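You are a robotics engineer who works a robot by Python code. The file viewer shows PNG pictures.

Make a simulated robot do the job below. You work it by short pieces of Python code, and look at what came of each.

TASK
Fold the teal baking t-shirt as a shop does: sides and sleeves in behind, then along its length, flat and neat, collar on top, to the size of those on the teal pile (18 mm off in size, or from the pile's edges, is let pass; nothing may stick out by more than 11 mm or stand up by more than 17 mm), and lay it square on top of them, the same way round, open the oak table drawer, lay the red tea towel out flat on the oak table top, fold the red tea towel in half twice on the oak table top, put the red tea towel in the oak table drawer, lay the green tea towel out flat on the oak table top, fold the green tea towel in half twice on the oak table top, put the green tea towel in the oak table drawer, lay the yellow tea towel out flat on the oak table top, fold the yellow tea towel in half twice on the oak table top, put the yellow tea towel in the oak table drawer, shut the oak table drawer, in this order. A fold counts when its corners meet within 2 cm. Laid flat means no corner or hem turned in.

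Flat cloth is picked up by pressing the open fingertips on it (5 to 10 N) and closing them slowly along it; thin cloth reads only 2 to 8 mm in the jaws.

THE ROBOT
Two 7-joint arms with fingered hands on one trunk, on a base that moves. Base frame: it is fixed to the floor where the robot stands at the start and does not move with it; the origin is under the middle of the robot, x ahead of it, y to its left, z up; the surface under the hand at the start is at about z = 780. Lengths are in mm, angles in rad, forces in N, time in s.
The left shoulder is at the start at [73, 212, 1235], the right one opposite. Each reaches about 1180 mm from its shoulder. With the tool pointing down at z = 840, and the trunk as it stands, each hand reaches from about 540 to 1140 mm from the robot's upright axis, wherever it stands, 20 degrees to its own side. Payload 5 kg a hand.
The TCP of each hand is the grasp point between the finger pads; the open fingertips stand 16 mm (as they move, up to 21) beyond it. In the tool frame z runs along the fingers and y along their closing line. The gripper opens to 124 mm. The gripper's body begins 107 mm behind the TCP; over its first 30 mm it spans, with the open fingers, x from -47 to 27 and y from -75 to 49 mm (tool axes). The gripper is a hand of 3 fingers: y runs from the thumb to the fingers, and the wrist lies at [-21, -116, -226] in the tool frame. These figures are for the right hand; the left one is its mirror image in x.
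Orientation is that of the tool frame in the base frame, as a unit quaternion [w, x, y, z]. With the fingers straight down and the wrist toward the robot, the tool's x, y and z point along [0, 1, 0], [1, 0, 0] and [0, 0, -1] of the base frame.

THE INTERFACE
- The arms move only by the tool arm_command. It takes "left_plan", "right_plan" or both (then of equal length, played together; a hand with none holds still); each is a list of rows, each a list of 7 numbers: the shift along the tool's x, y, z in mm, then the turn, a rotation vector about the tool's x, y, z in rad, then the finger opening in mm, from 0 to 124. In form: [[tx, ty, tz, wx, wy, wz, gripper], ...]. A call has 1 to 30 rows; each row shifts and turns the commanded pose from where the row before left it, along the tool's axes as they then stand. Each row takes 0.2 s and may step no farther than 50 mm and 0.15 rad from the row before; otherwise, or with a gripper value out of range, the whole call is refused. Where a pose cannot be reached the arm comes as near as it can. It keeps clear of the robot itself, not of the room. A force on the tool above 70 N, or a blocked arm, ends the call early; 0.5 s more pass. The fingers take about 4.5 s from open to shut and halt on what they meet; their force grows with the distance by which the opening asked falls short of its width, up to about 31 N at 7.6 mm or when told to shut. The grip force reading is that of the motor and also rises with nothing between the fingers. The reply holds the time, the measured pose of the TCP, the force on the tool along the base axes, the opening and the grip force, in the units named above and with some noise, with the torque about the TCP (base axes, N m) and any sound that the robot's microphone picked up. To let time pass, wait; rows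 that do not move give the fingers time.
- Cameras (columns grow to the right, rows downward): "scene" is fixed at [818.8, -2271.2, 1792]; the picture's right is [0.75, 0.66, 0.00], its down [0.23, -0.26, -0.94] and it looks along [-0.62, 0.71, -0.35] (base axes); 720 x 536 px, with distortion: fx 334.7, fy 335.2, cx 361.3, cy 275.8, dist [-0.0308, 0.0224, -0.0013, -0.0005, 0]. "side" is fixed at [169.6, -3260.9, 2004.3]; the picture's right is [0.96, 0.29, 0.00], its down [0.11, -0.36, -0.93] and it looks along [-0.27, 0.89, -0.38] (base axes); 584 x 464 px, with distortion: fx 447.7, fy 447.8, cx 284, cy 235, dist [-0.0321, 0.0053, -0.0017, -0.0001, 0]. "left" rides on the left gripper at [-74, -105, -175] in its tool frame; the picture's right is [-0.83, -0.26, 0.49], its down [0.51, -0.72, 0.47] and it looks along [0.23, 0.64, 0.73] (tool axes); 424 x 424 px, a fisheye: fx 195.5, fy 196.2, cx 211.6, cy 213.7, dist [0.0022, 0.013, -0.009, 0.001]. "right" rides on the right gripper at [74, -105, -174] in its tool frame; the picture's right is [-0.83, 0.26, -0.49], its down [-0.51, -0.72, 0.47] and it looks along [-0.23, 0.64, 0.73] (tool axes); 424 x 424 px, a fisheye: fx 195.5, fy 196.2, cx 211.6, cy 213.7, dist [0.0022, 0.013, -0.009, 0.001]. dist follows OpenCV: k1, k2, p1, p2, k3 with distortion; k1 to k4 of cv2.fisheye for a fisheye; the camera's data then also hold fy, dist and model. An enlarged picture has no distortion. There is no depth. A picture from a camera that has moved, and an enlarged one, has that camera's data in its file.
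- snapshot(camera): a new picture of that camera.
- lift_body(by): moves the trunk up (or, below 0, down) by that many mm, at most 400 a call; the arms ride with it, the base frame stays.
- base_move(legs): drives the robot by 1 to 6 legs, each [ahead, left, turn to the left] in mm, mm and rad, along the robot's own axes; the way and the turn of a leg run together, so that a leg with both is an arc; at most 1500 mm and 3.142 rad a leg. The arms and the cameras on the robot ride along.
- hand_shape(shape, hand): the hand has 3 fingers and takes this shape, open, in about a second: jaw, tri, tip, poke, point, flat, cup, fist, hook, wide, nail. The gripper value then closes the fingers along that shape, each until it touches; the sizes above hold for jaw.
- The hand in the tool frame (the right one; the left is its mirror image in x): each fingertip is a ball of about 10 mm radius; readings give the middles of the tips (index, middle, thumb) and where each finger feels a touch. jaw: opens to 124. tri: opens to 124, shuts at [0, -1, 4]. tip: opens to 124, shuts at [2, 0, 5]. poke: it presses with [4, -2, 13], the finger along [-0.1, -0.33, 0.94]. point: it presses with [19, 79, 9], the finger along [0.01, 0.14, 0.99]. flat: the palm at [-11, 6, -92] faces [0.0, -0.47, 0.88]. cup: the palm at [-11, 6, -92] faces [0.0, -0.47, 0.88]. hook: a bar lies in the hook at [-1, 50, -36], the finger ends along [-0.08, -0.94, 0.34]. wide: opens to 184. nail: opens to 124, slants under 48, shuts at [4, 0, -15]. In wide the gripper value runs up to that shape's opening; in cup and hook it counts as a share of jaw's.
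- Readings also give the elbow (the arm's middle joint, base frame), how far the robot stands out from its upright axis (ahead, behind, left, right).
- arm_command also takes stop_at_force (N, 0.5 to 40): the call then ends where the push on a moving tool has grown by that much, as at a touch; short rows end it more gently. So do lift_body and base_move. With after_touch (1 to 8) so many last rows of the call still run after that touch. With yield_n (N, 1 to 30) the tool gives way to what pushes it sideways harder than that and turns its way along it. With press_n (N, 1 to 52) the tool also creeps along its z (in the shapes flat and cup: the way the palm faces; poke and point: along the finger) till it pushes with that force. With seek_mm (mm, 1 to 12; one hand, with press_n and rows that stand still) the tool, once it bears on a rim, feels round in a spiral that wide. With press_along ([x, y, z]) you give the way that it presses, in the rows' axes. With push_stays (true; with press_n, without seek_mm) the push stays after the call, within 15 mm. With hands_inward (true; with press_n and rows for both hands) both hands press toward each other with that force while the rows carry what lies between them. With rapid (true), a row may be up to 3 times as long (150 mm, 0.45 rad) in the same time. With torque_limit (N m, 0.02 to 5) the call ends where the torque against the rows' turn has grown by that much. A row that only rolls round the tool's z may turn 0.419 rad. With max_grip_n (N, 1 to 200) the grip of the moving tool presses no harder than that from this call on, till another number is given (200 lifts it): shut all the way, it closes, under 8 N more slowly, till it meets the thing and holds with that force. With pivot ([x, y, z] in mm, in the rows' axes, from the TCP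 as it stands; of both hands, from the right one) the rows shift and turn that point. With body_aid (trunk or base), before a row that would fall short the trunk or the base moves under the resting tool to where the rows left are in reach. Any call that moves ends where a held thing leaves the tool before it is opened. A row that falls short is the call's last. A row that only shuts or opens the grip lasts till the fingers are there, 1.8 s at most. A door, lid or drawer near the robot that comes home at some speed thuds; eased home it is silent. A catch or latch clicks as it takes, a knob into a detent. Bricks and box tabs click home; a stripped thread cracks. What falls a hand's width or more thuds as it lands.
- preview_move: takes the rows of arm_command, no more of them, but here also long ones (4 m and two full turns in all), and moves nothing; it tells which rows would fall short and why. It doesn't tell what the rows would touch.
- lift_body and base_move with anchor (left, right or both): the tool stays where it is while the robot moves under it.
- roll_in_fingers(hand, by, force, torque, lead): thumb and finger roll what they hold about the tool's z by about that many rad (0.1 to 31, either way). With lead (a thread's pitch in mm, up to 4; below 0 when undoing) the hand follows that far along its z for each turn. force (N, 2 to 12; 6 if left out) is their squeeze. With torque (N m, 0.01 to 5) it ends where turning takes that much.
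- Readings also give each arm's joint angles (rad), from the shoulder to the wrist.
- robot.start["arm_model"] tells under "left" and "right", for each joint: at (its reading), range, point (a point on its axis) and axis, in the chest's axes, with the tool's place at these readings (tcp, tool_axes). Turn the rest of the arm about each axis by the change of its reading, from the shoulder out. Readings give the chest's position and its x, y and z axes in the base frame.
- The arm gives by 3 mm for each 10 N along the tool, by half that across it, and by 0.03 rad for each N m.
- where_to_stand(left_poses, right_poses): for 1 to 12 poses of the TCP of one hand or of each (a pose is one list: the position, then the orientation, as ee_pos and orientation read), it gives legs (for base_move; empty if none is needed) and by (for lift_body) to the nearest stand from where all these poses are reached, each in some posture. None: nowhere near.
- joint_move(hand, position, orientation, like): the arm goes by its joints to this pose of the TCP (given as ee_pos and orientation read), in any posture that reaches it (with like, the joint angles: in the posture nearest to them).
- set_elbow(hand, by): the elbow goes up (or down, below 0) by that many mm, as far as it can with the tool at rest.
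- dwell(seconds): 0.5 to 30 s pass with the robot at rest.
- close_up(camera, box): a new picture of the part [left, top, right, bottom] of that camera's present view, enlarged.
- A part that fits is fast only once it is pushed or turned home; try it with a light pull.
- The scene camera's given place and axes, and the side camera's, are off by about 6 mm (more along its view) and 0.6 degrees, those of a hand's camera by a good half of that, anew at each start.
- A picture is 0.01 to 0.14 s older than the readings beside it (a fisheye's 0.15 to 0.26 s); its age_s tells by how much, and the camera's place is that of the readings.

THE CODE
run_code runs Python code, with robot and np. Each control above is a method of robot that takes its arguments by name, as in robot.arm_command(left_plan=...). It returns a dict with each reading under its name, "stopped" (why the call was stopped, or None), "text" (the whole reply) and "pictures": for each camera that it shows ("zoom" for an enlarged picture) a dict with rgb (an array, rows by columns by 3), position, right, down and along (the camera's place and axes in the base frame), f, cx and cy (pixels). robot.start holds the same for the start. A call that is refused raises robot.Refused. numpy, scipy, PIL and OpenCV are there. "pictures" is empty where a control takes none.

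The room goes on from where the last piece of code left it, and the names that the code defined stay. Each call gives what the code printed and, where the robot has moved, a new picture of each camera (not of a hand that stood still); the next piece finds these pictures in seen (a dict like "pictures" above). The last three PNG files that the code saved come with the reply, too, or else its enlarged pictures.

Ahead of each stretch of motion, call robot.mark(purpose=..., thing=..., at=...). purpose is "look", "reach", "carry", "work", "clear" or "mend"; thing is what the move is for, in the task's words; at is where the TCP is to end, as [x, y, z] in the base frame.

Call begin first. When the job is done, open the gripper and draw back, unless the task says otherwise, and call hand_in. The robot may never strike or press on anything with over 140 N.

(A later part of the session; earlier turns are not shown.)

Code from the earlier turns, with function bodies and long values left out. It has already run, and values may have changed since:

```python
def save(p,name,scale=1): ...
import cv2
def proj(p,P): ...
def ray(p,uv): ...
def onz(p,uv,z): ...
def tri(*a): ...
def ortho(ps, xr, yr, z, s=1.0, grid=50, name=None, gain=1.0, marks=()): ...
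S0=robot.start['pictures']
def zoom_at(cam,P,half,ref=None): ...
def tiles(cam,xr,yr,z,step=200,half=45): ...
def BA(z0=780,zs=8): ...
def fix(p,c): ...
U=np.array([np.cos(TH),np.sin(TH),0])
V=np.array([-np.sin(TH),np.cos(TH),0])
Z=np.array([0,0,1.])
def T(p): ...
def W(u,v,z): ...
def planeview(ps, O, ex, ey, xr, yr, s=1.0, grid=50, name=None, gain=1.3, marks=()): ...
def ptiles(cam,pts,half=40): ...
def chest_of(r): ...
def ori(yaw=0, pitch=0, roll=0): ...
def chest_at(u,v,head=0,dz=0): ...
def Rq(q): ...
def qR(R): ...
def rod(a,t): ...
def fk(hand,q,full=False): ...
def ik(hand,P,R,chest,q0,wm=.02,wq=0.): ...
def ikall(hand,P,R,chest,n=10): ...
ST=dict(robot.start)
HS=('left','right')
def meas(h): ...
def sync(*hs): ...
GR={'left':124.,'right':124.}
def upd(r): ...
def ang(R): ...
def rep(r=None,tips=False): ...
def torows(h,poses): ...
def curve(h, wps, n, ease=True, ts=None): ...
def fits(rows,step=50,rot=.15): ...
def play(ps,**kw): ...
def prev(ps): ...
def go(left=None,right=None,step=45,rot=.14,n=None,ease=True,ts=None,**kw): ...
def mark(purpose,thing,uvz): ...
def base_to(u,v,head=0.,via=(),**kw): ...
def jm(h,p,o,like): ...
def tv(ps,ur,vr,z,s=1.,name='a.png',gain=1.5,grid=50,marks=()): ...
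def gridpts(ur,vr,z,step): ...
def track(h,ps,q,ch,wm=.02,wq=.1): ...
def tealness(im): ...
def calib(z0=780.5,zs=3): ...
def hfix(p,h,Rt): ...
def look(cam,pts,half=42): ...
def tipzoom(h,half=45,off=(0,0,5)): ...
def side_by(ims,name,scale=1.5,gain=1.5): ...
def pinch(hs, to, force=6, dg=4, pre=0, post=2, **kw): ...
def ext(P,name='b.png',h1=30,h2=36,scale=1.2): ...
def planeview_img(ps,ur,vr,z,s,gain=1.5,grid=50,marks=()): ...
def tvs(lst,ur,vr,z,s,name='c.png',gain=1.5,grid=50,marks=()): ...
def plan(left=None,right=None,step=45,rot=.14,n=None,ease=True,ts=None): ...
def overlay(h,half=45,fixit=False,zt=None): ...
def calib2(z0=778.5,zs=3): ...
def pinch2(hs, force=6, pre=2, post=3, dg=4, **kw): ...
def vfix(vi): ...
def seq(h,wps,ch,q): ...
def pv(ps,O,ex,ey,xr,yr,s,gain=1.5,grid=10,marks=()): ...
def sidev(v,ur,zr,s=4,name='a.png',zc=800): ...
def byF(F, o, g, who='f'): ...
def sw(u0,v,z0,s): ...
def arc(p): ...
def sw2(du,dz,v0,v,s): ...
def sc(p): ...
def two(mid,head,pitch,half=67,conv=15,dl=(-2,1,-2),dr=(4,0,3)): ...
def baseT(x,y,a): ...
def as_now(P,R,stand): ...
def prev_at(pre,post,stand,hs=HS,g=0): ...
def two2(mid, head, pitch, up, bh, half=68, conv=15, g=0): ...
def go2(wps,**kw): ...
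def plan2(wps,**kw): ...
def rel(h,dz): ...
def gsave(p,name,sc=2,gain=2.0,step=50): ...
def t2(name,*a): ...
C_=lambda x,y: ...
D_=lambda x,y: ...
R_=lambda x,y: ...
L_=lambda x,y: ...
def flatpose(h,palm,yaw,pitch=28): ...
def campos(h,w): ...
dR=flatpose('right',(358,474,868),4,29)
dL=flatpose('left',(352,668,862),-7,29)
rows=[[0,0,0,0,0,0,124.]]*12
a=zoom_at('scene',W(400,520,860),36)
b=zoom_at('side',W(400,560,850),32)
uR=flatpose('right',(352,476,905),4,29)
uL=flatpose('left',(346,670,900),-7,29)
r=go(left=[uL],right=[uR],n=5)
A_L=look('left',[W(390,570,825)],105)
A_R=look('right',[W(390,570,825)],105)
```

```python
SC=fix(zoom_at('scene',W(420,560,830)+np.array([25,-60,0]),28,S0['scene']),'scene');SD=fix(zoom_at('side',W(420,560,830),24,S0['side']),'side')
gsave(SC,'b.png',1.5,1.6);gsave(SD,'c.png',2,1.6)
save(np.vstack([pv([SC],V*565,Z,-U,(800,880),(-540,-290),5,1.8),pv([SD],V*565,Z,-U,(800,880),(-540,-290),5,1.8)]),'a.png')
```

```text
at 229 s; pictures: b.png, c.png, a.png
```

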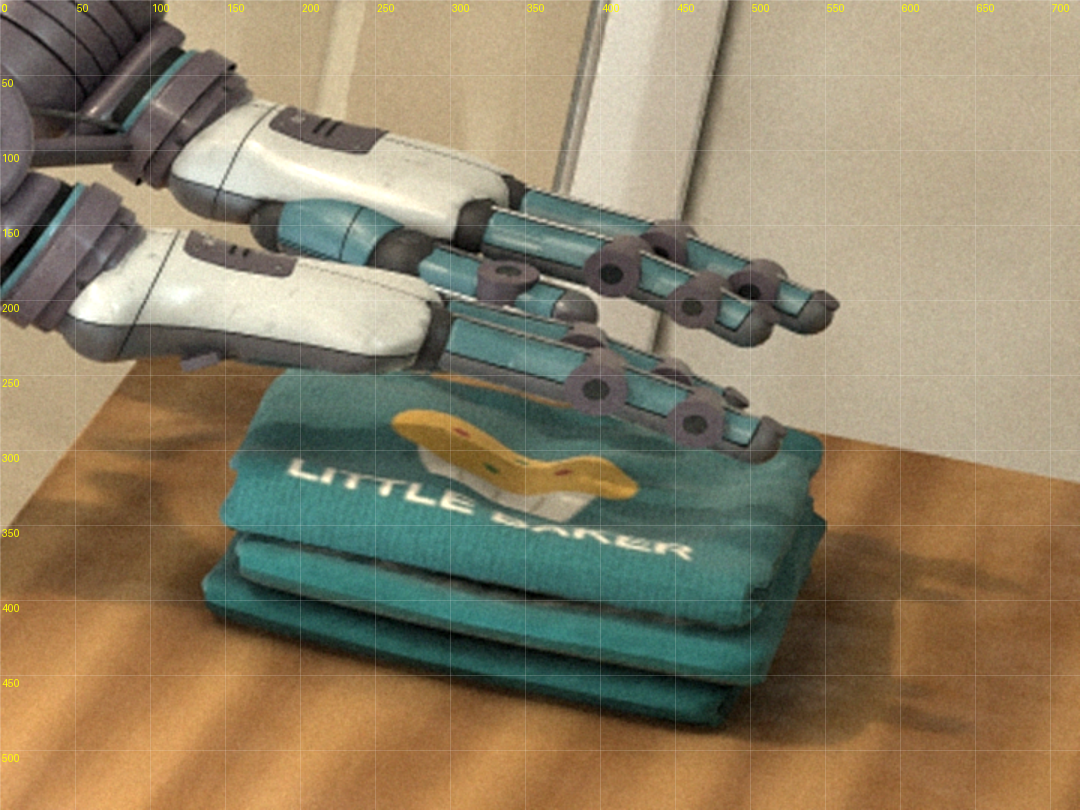

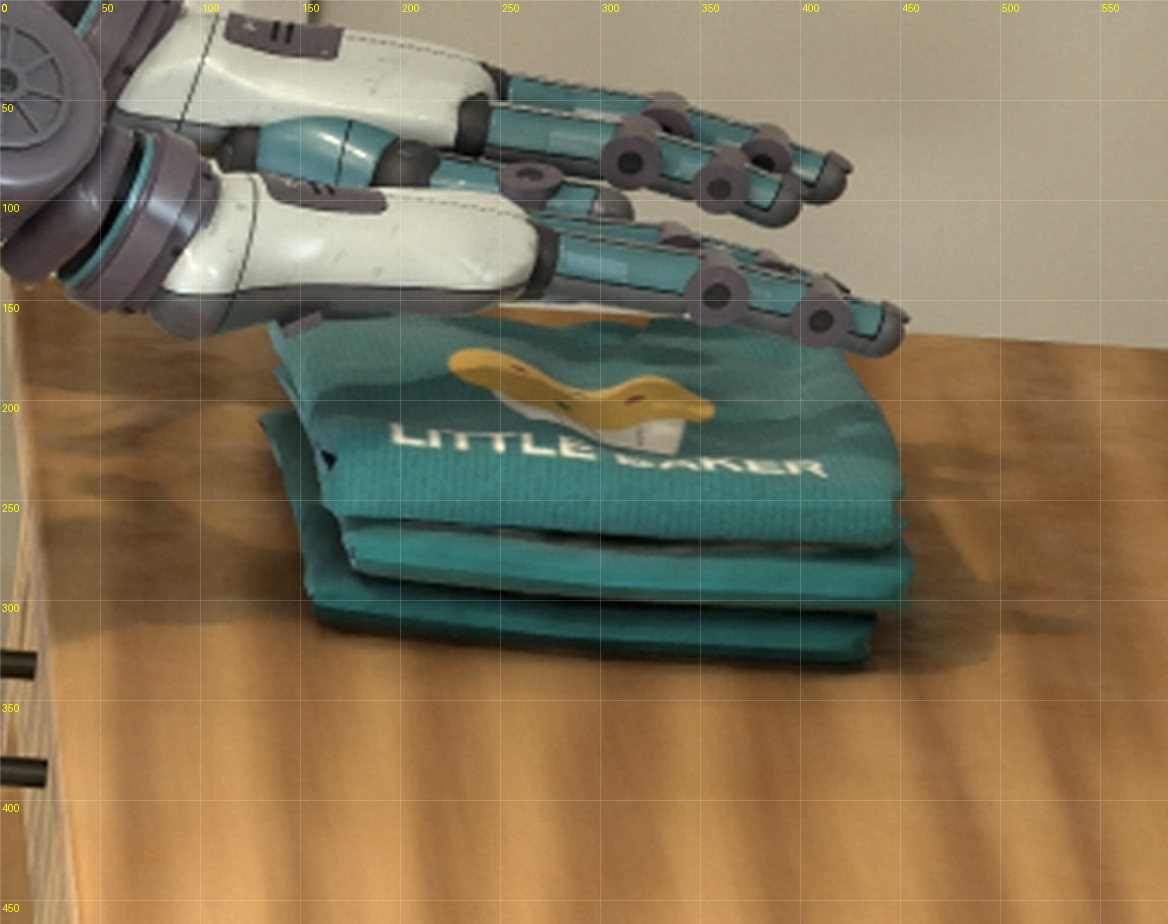

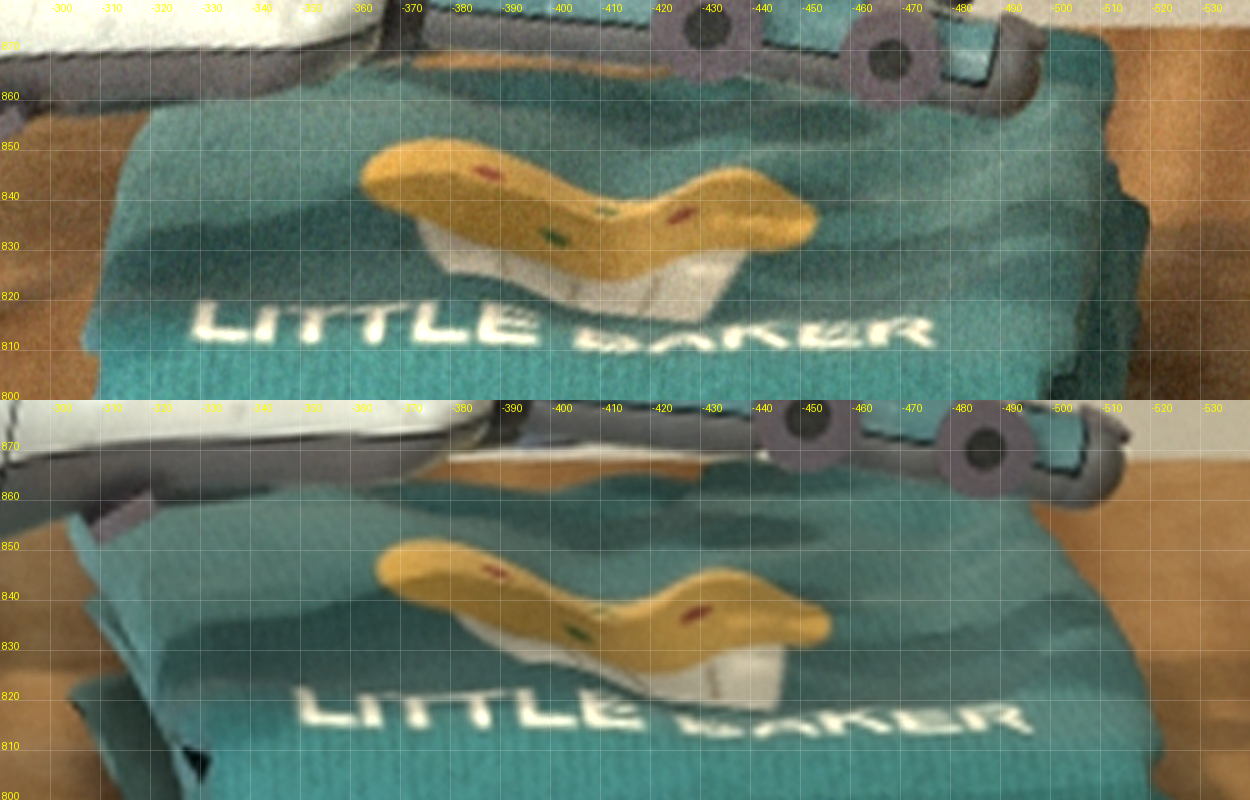

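```python
sync()
p1=flatpose('right',(385,552,885),2,32);p1b=flatpose('right',(385,556,858),2,32)
mark('work','teal baking t-shirt',flatpose('right',(385,556,835),2,32)[0])
ps=plan(left=[((300,760,850),(-7,32,0),124),((170,800,850),(-5,40,0),124)],right=[p1,p1b],n=8);prev(ps)
r=play(ps)
rows=[[0,0,0,0,0,0,124.]]*10
r=upd(robot.arm_command(right_plan=rows,press_n=20));sync();rep(r,True)
a=zoom_at('side',W(400,560,850),32)
mark('work','teal baking t-shirt',flatpose('right',(390,474,835),2,32)[0])
r=go(right=[flatpose('right',(385,552,868),2,32),flatpose('right',(388,515,880),2,32),flatpose('right',(390,476,872),3,32),flatpose('right',(390,472,856),3,32)],n=8)
r=upd(robot.arm_command(right_plan=rows,press_n=22));sync();rep(r,True)
b=zoom_at('side',W(400,560,850),32)
side_by([a['rgb'],b['rgb']],'a.png',1.3,1.3)
```

```text
9 rows: every row is in reach
left fingertips at the last pose, as now bent (base frame): [[193.0, 790.0, 948.0], [208.0, 821.0, 952.0], [137.0, 757.0, 938.0]]
right fingertips at the last pose, as now bent (base frame): [[476.0, 617.0, 865.0], [493.0, 588.0, 866.0], [417.0, 646.0, 861.0]]
left [168.  799.6 850.3] [-5.3 40.   0.2] open 119.0 gf 0.1 F [ 0.3 -0.2  0.4] q [ 0.32  0.85 -0.45  2.4  -0.46 -0.84  1.13] dcmd [0. 0. 0.]
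    tips [[-17.0, 117.8, -30.7], [15.2, 130.9, -24.6], [-51.3, 68.4, -57.6]] [[236.6, 776.1, 949.5], [253.4, 806.9, 953.4], [178.6, 746.9, 938.3]]
right [427.1 569.8 761.8] [ 2.3 30.7  0.8] open 119.0 gf 0.2 F [-2.5 -1.3 18.9] q [ 0.88  0.3  -0.66  1.68 -0.31 -0.9   0.87] dcmd [0. 0. 0.]
    tips [[16.2, 118.5, -30.9], [-14.9, 131.0, -23.7], [51.1, 69.8, -58.0]] [[512.4, 589.0, 849.1], [528.3, 558.6, 849.0], [455.1, 621.3, 847.9]]
t: 233.5 | left_mean force: [0.31, -0.2, 0.31] | right_mean force: [-1.44, -1.2, 12.13] | right joints allow a turn about the tool's z of: [2.967, -1.396] | trunk travel left (down, up): [-429.0, 134.0] | robot x, y, heading: [-447.2, 568.8, 0.07] | stands out: [950.0, 260.0, 650.0, 420.0] | chest position: [-394.7, 576.4, 1244.6] | stops so far: 1
left [168.4 800.  850.4] [-5.4 39.9  0.1] open 119.0 gf 0.0 F [ 0.1 -0.2  0.5] q [ 0.32  0.85 -0.45  2.4  -0.46 -0.84  1.13] dcmd [0. 0. 0.]
    tips [[-17.0, 117.8, -30.7], [15.2, 130.9, -24.6], [-51.3, 68.4, -57.6]] [[237.1, 776.4, 949.5], [254.0, 807.2, 953.3], [179.0, 747.4, 938.4]]
right [433.8 485.1 763. ] [ 2.3 31.8  0.1] open 119.0 gf 0.1 F [ 0.9 -1.2 21.2] q [ 0.86  0.43 -0.61  1.71 -0.22 -0.82  0.85] dcmd [0. 0. 0.]
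    tips [[16.2, 118.5, -30.9], [-14.9, 131.0, -23.7], [52.1, 69.8, -58.3]] [[517.5, 504.6, 851.8], [533.2, 474.2, 852.2], [460.2, 538.1, 849.5]]
t: 237.9 | left_mean force: [0.07, -0.2, 0.6] | right_mean force: [0.5, -0.19, 18.22] | right joints allow a turn about the tool's z of: [3.142, -1.222] | trunk travel left (down, up): [-430.0, 134.0] | robot x, y, heading: [-447.2, 568.8, 0.07] | stands out: [950.0, 260.0, 650.0, 480.0] | chest position: [-394.9, 576.6, 1244.9] | stops so far: 1
at 238 s; pictures: scene, right, left, side, a.png
```

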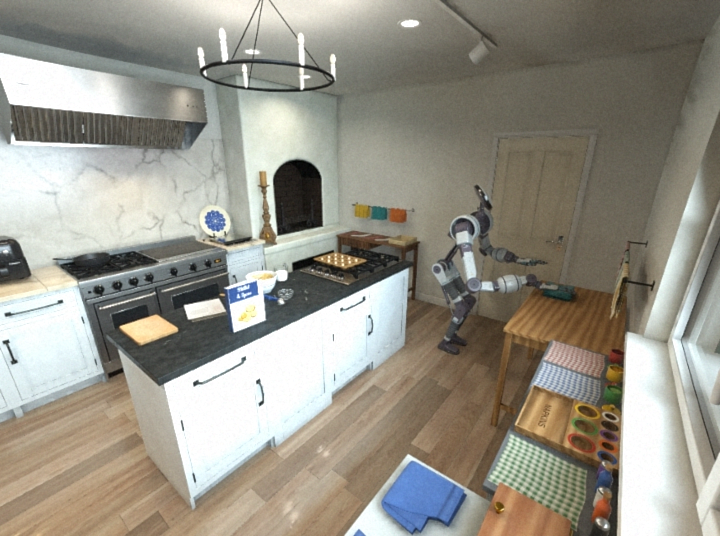

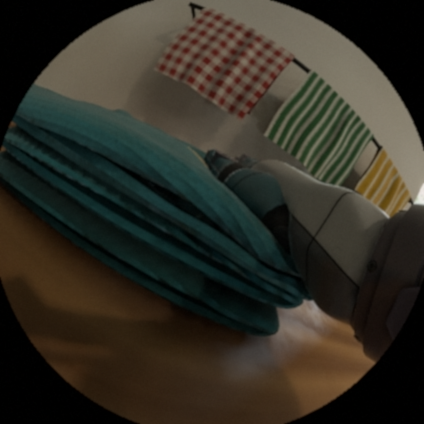

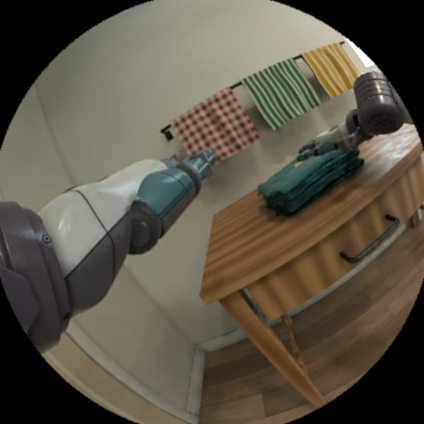

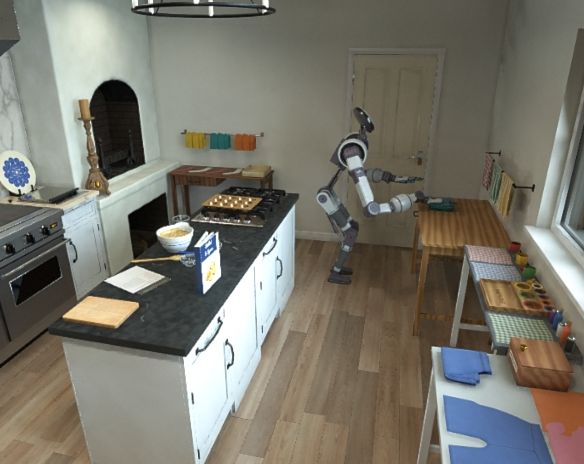

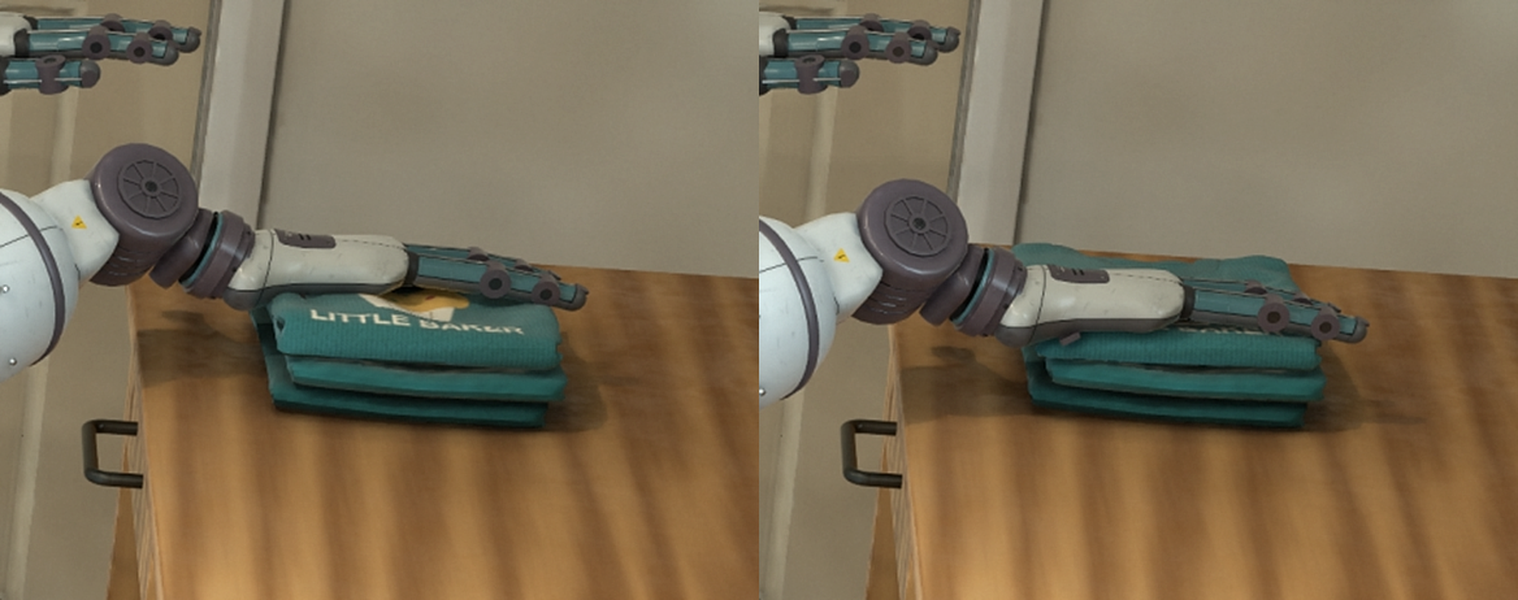

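```python
mark('clear','teal baking t-shirt',(370,420,960))
r=go(right=[((430,483,820),(2,31,0),124),((370,420,960),(8,30,0),124)],n=7);rep(r)
sidev(455,(290,560),(770,890),s=4,name='a.png',zc=815)
A_R=look('right',[W(410,570,825)],75);A_L=look('left',[W(410,570,825)],45)
save(np.hstack([gsave(A_R[1],None,2,2.4),gsave(A_L[1],None,2,2.0)]),'c.png')
SC=fix(zoom_at('scene',W(420,560,830)+np.array([25,-60,0]),28,S0['scene']),'scene');SD=fix(zoom_at('side',W(420,560,830),24,S0['side']),'side')
save(np.vstack([pv([SC],V*565,Z,-U,(800,890),(-540,-290),5,1.8),pv([SD],V*565,Z,-U,(800,890),(-540,-290),5,1.8)]),'b.png')
```

```text
left [169.9 799.7 849.6] [-5.4 39.9  0.1] open 119.0 gf 0.0 F [ 0.3 -0.1  0.5] q [ 0.32  0.85 -0.45  2.4  -0.46 -0.84  1.13] dcmd [ 1.6 -0.3 -0.8]
right [366.2 422.5 946.8] [ 8.8 31.6 -1.2] open 119.0 gf 0.1 F [ 0.3 -0.3  0. ] q [ 0.92  0.7  -0.52  2.11  0.17 -1.05  0.7 ] dcmd [ -3.8   2.5 -13.2]
t: 239.9 | right joints allow a turn about the tool's z of: [2.269, -4.538] | trunk travel left (down, up): [-430.0, 134.0] | robot x, y, heading: [-447.1, 568.8, 0.07] | stands out: [890.0, 260.0, 650.0, 600.0] | chest position: [-392.5, 576.5, 1245.3] | stops so far: 1
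at 240 s; pictures: scene, right, side, a.png, c.png, b.png
```

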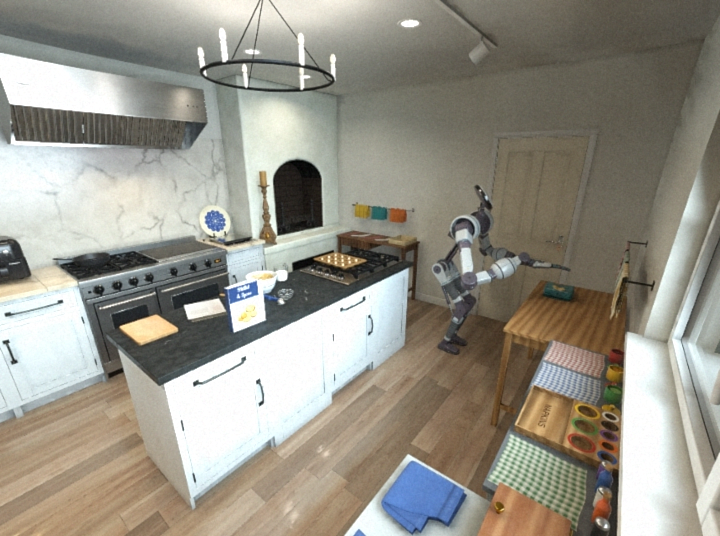

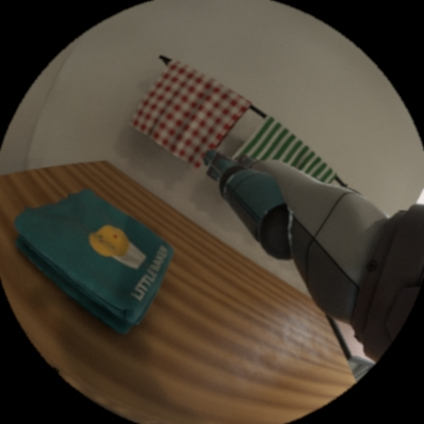

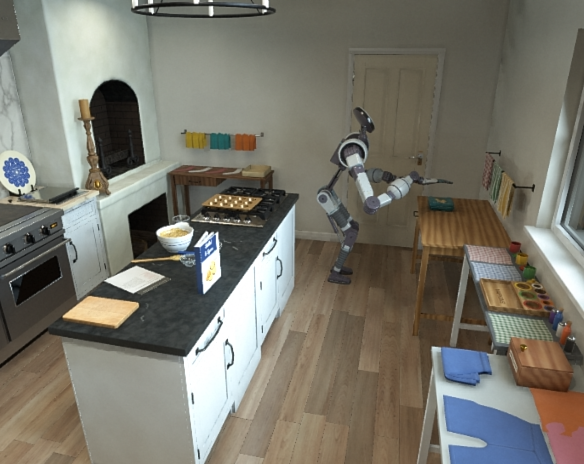

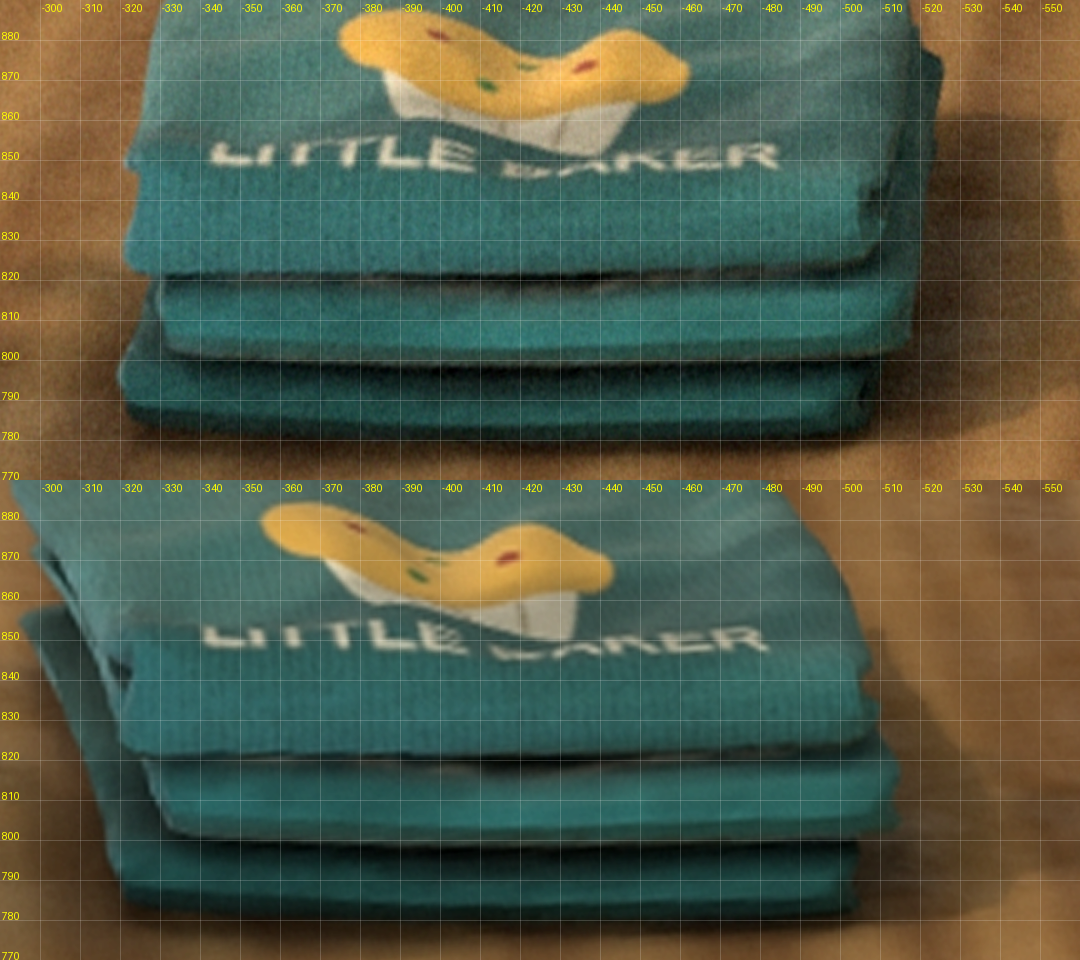

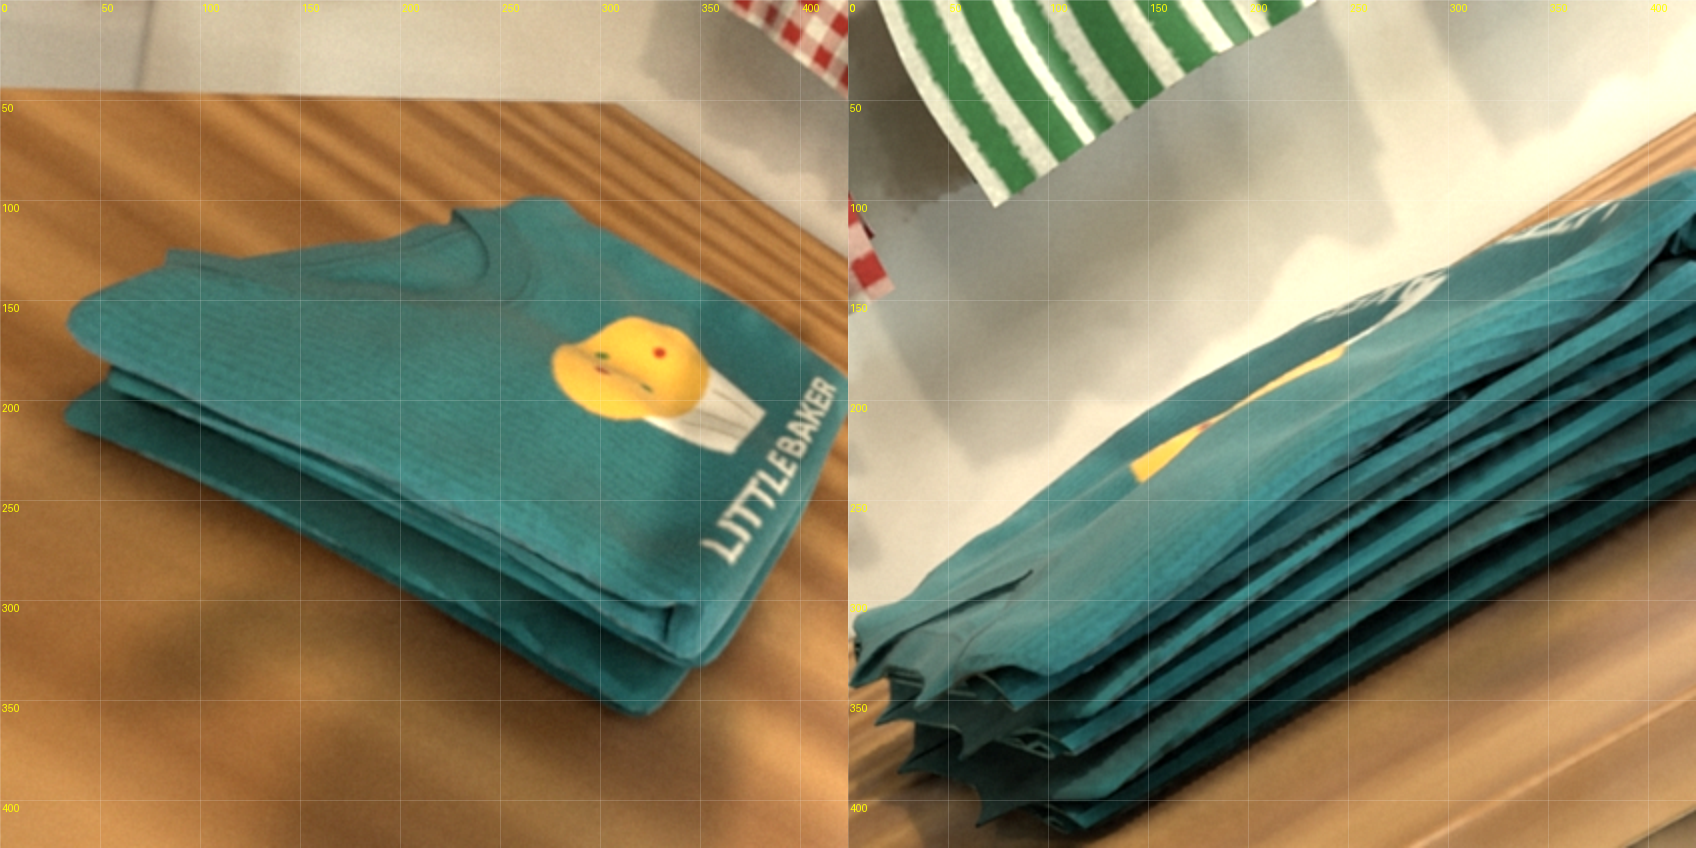

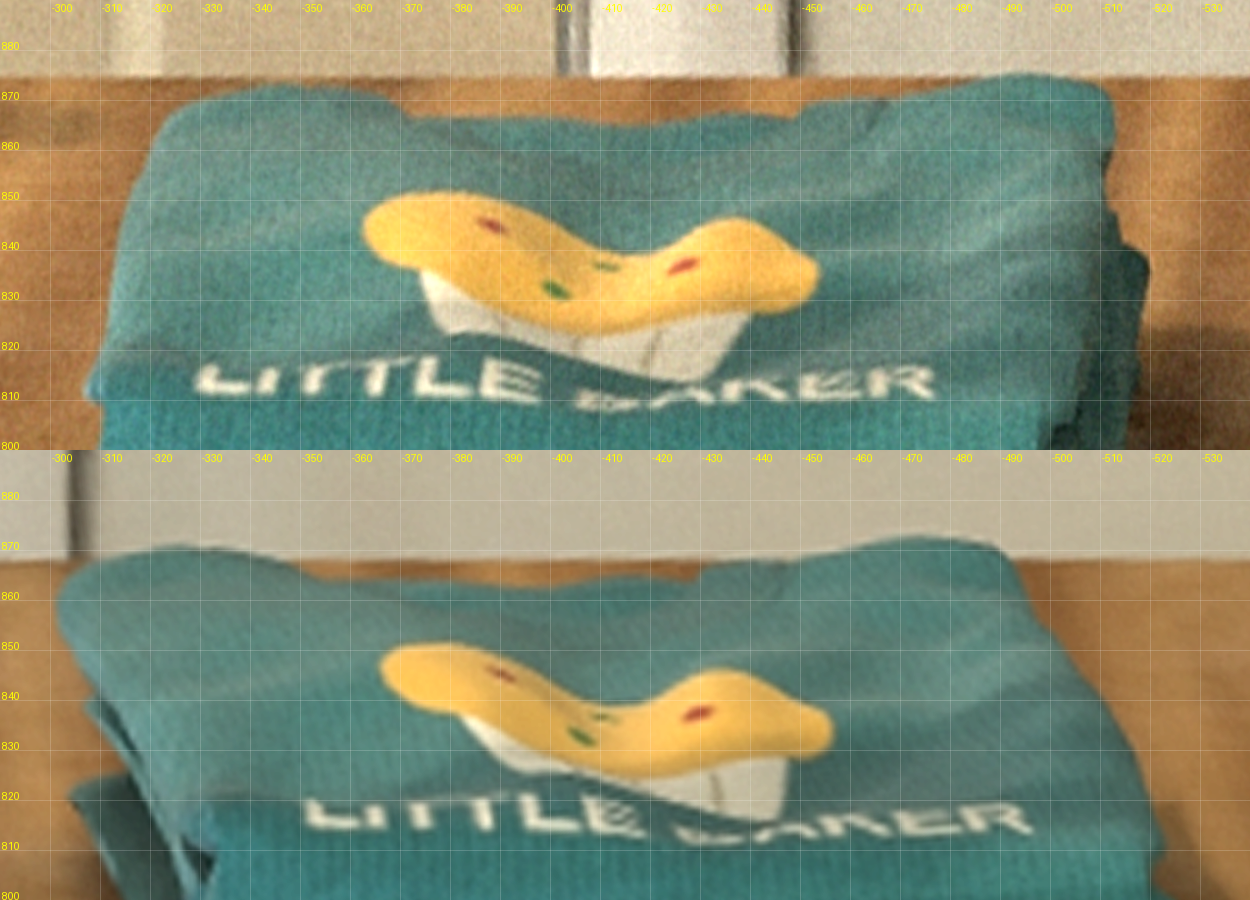

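```python
sync()
BAR=np.array([205,574,697.])
for pit,yaw in((58,0),(45,0),(58,-15)):
    o=(yaw,pit,0);zt=T(ori(*o)[:,2]);g=BAR+3*zt
    for uend in(-40,-100,-150):
        ps=plan(left=[((120,660,790),(yaw-3,pit-6,0),60),(tuple(g-45*zt),o,30),(tuple(g),o,26),((uend,574,g[2]),o,0)])
        n=len(ps['left']);idx=np.unique(np.round(np.linspace(0,n-1,min(n,30))).astype(int))
        t=robot.preview_move(left_plan=torows('left',[ps['left'][i] for i in idx]))['text']
        print(pit,yaw,uend,n,t.split('\n')[0][:260])
ch=chest_of(ST)
seq('left',[((205,574,697),(0,58,0)),((50,574,697),(0,58,0)),((-50,574,697),(0,58,0)),((-120,574,697),(0,58,0))],ch,ST['left_joint angles']);
```

```text
58 0 -40 27 every row is in reach
58 0 -100 32 every row is in reach
58 0 -150 36 every row is in reach
45 0 -40 26 every row is in reach
45 0 -100 31 every row is in reach
45 0 -150 34 every row is in reach
58 -15 -40 27 every row is in reach
58 -15 -100 32 every row is in reach
58 -15 -150 36 left hand would fall short: row 30 (row 30: the arm would meet the robot's body; short by 9.0 mm and 0.0 rad; the last pose is in reach with the trunk moved by -100.0 mm; with body_aid the robot looks for a place from which the rows are in reach)
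    (205, 574, 697) (0, 58, 0) [ 0.52  0.36 -0.96  1.79 -1.48 -0.97  1.7 ] err 0 0.0 mg 0.73 elb [-300.  950.  780.]
    (50, 574, 697) (0, 58, 0) [ 0.28  0.42 -1.03  1.95 -1.68 -1.08  1.72] err 0 0.0 mg 0.57 elb [-420.  980.  790.]
    (-50, 574, 697) (0, 58, 0) [ 0.14  0.46 -1.1   1.99 -1.83 -1.17  1.75] err 0 0.0 mg 0.52 elb [-480.  990.  810.]
    (-120, 574, 697) (0, 58, 0) [ 0.06  0.48 -1.16  1.99 -1.93 -1.25  1.78] err 0 0.0 mg 0.52 elb [-510. 1000.  830.]
at 240 s; pictures: scene, side
```

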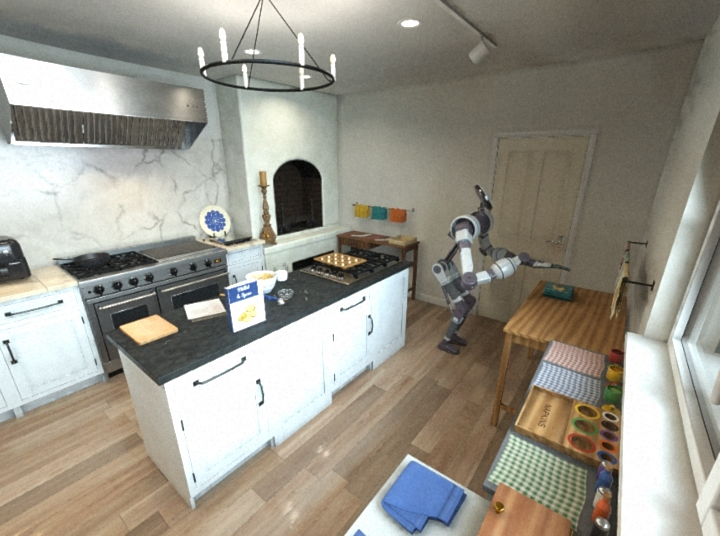

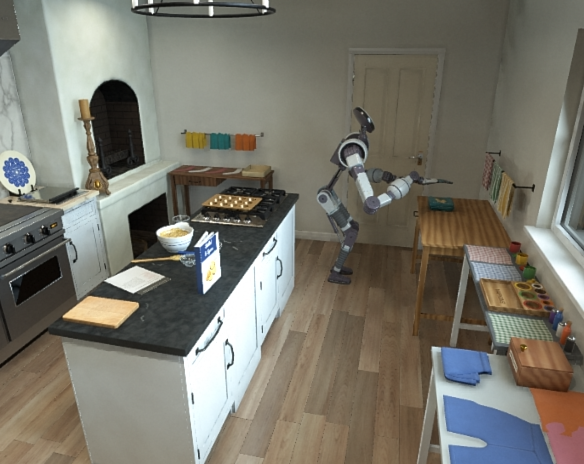

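```python
o=(0,56,0);zt=T(ori(*o)[:,2]);g=BAR+3*zt
mark('reach','oak table drawer',tuple(g))
for h in HS: r=upd(robot.hand_shape(shape='jaw',hand=h));GR[h]=124
sync()
r=go(left=[((120,660,790),(-3,50,0),70),(tuple(g-42*zt),o,30)],n=16);rep(r,True)
hs=fix(zoom_at('side',W(190,574,710),20,S0['side']),'side')
a=pv([hs],V*574,Z,-U,(630,800),(-280,-100),3.5)
side_by([a,np.clip(cv2.resize(tipzoom('left',55,(0,0,25))['rgb'],None,fx=1.4,fy=1.4)*1.5,0,255).astype(np.uint8)],'a.png',1,1)
```

```text
left [174.  574.7 717.9] [-0.4 56.1  0.6] open 30.1 gf 0.0 F [ 0.2 -0.4  0.8] q [ 0.3   0.23 -0.73  1.9  -1.56 -0.75  1.57] dcmd [ 1.3  0.7 -0.9]
    tips [[-9.2, 22.9, 3.7], [15.7, 24.8, 5.5], [0.0, -23.2, 4.3]] [[189.8, 565.4, 734.8], [192.4, 590.3, 735.5], [164.6, 574.8, 696.2]]
right [366.3 422.4 946.9] [ 8.8 31.6 -1.3] open 121.1 gf 0.0 F [ 0.1 -0.5 -0.2] q [ 0.92  0.7  -0.52  2.11  0.18 -1.05  0.7 ] dcmd [0.1 0.2 0.4]
    tips [[9.7, 71.2, 4.1], [-16.6, 72.2, 4.9], [0.2, -73.3, 2.0]] [[427.0, 441.5, 980.6], [432.0, 415.6, 980.9], [305.7, 413.2, 906.7]]
t: 245.4 | left joints allow a turn about the tool's z of: [5.061, -0.524] | trunk travel left (down, up): [-430.0, 134.0] | robot x, y, heading: [-447.2, 568.8, 0.07] | stands out: [850.0, 260.0, 380.0, 600.0] | chest position: [-392.7, 576.4, 1245.0] | stops so far: 1
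at 245 s; pictures: scene, left, side, a.png
```

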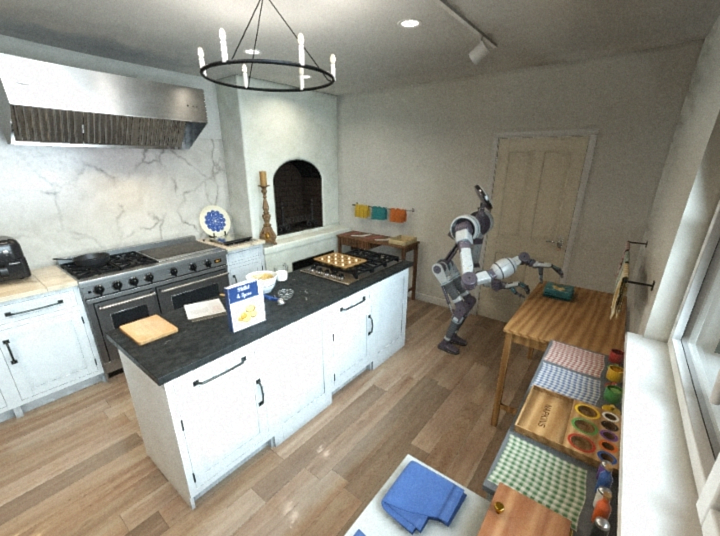

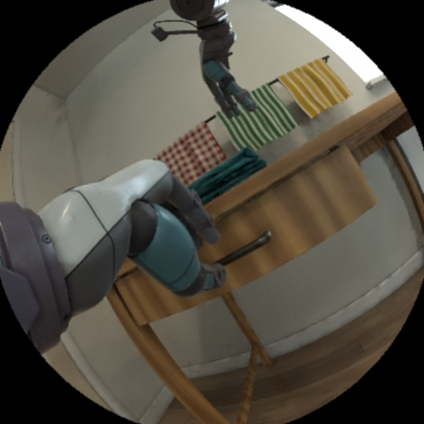

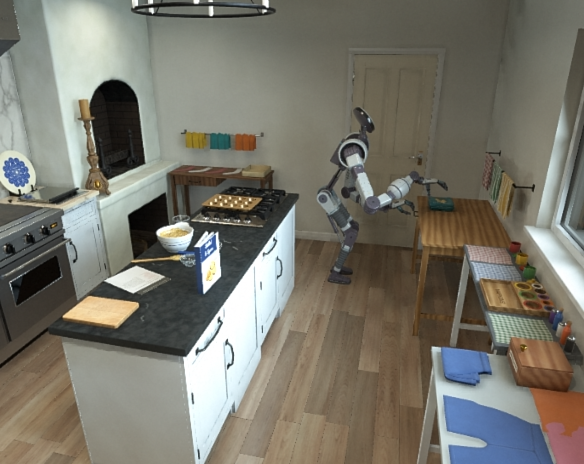

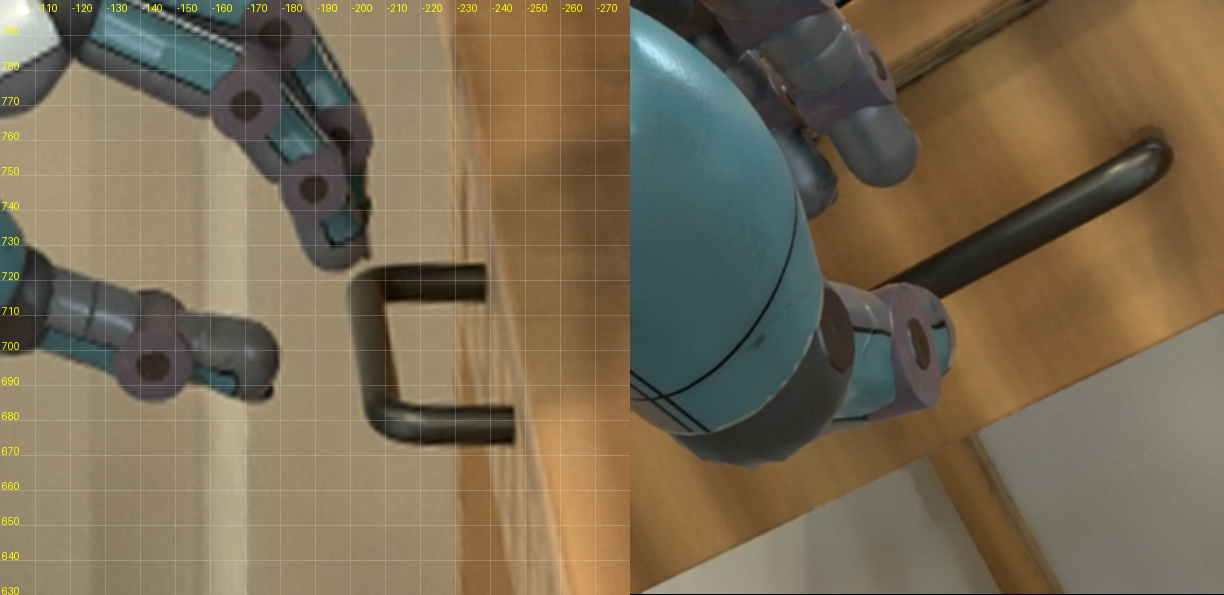

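```python
g=np.array([205,573,695.8])
r=go(left=[(tuple(g),o,27)],n=5)
r=upd(robot.arm_command(left_plan=[[0,0,0,0,0,0,0.]]*3,max_grip_n=200));GR['left']=0;rep(r,True)
mark('work','oak table drawer',(-100,573,696))
r=go(left=[((g[0]-40,573,g[2]),o,0)],n=5,ease=False,yield_n=6);rep(r)
```

```text
left [208.6 573.9 693. ] [-0.1 55.9  0.3] open 0.0 gf 31.3 F [ 5.2 -0.1  0.4] q [ 0.36  0.21 -0.72  1.79 -1.58 -0.73  1.64] dcmd [ 3.6  0.9 -2.8]
    tips [[-7.8, 7.5, 5.9], [14.7, 6.0, 3.1], [0.0, -7.4, 1.7]] [[217.7, 566.1, 695.9], [214.5, 588.6, 696.3], [205.9, 573.9, 685.9]]
right [367.  422.2 946.4] [ 8.8 31.6 -1.2] open 121.1 gf 0.0 F [ 0.2 -0.5 -0.1] q [ 0.92  0.7  -0.52  2.11  0.18 -1.05  0.7 ] dcmd [ 0.8 -0.  -0.1]
    tips [[9.7, 71.2, 4.1], [-16.6, 72.2, 4.9], [0.2, -73.3, 2.0]] [[427.7, 441.3, 980.0], [432.7, 415.4, 980.3], [306.3, 412.9, 906.3]]
t: 248.8 | left_mean force: [2.09, -0.29, 0.43] | left_touch: [[-7.9, 4.5, -5.5], [14.3, 3.5, -4.1], [-1.2, -3.4, -6.2]] | right_mean force: [0.09, -0.46, -0.19] | left joints allow a turn about the tool's z of: [5.061, -0.698] | trunk travel left (down, up): [-430.0, 134.0] | robot x, y, heading: [-447.1, 568.8, 0.07] | stands out: [850.0, 260.0, 370.0, 600.0] | chest position: [-391.7, 576.4, 1244.5] | stops so far: 1
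left [169.1 573.8 692.8] [-0.2 56.   0.2] open 0.0 gf 30.2 F [ 5.2 -0.1 -0.2] q [ 0.3   0.23 -0.74  1.84 -1.62 -0.76  1.65] dcmd [0. 0. 0.]
right [366.8 422.1 946.3] [ 8.8 31.6 -1.2] open 121.1 gf 0.0 F [ 0.1 -0.4  0. ] q [ 0.92  0.7  -0.52  2.11  0.18 -1.05  0.7 ] dcmd [ 0.6 -0.1 -0.2]
t: 250.3 | left_touch: [[-7.4, 5.0, -4.6], [15.5, 4.1, -4.7], [-0.5, -3.2, -5.6]] | left joints allow a turn about the tool's z of: [5.061, -0.698] | trunk travel left (down, up): [-430.0, 134.0] | robot x, y, heading: [-447.2, 568.8, 0.07] | stands out: [850.0, 260.0, 380.0, 600.0] | chest position: [-392.0, 576.3, 1244.5] | stops so far: 1
at 250 s; pictures: scene, left, side
```

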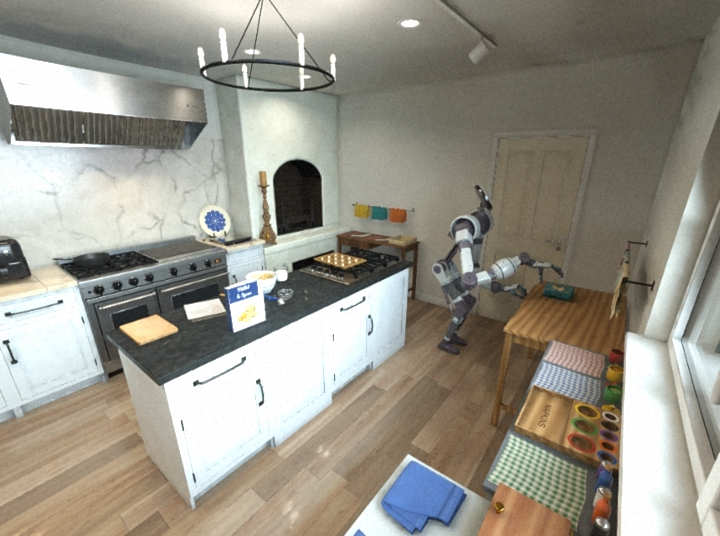

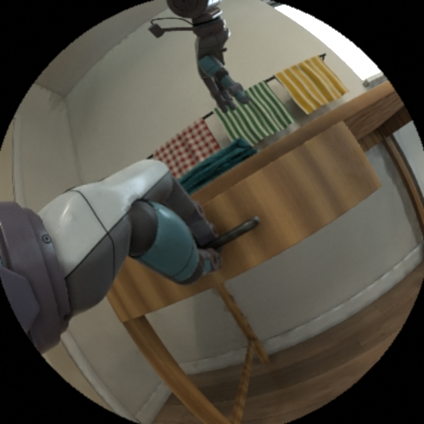

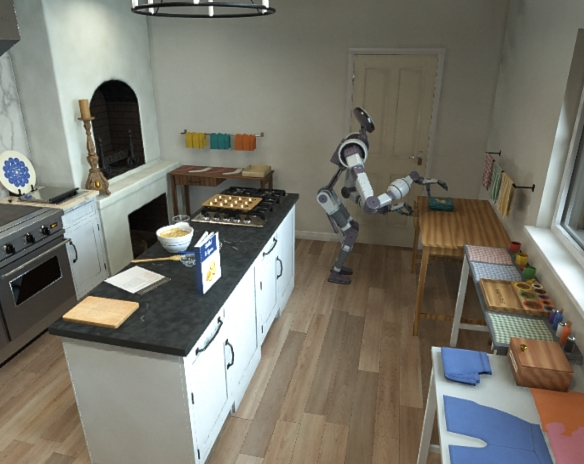

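```python
p=T(meas('left')[0])
r=go(left=[((p[0]-170,p[1],p[2]),o,0)],n=8,ease=False,yield_n=6);rep(r)
if abs(T(ST['left_contact_force'])[0])<12:
    p=T(meas('left')[0]);r=go(left=[((-125,p[1],p[2]),o,0)],n=10,ease=False,stop_at_force=7);rep(r)
a=zoom_at('scene',W(100,580,720),60); b=zoom_at('side',W(100,580,720),55)
side_by([a['rgb'],b['rgb']],'a.png',1,1.3)
```

```text
left [ -1.4 573.8 693.1] [ 0.  55.9  0. ] open 0.0 gf 31.0 F [3.8 0.5 0.2] q [ 0.05  0.34 -0.87  1.99 -1.84 -0.93  1.75] dcmd [0. 0. 0.]
right [366.5 422.6 946.5] [ 8.8 31.6 -1.3] open 121.1 gf 0.0 F [ 0.2 -0.5  0. ] q [ 0.92  0.7  -0.52  2.11  0.18 -1.05  0.7 ] dcmd [0.3 0.4 0. ]
t: 252.4 | left_touch: [[-8.2, 4.7, -6.0], [14.6, 2.7, -4.7], [-1.1, -3.0, -6.1]] | left joints allow a turn about the tool's z of: [4.712, 0.0] | trunk travel left (down, up): [-430.0, 134.0] | robot x, y, heading: [-447.2, 568.8, 0.07] | stands out: [850.0, 260.0, 430.0, 600.0] | chest position: [-392.4, 576.6, 1244.7] | stops so far: 1
STOPPED stopped in row 10 (left hand): the force on the tool changed by as much as was asked; the commanded pose now lies on the row's line, as far along as the tool got
left [-109.   574.9  692.6] [ 1.1 56.2 -0.5] open 0.0 gf 30.8 F [ 4.1  1.5 -0.1] q [ 0.49  0.55 -1.63  2.   -1.64 -1.63  1.69] dcmd [0. 0. 0.]
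right [366.8 422.5 946.4] [ 8.8 31.6 -1.3] open 121.1 gf 0.0 F [ 0.3 -0.3  0.1] q [ 0.92  0.7  -0.52  2.11  0.18 -1.05  0.7 ] dcmd [ 0.6  0.3 -0.1]
t: 259.3 | left_touch: [[-6.4, 2.9, -4.2], [12.9, 2.0, -3.1], [-0.7, -2.3, -5.0]] | left joints allow a turn about the tool's z of: [4.538, 0.0] | trunk travel left (down, up): [-430.0, 134.0] | robot x, y, heading: [-447.2, 568.8, 0.07] | stands out: [850.0, 260.0, 500.0, 600.0] | chest position: [-392.1, 576.6, 1244.8] | stops so far: 1 | stopped in row 10 (left hand): the force on the tool changed by as much as was asked; the commanded pose now lies on the row's line, as far along as the tool got
at 259 s; pictures: scene, left, side, a.png
```

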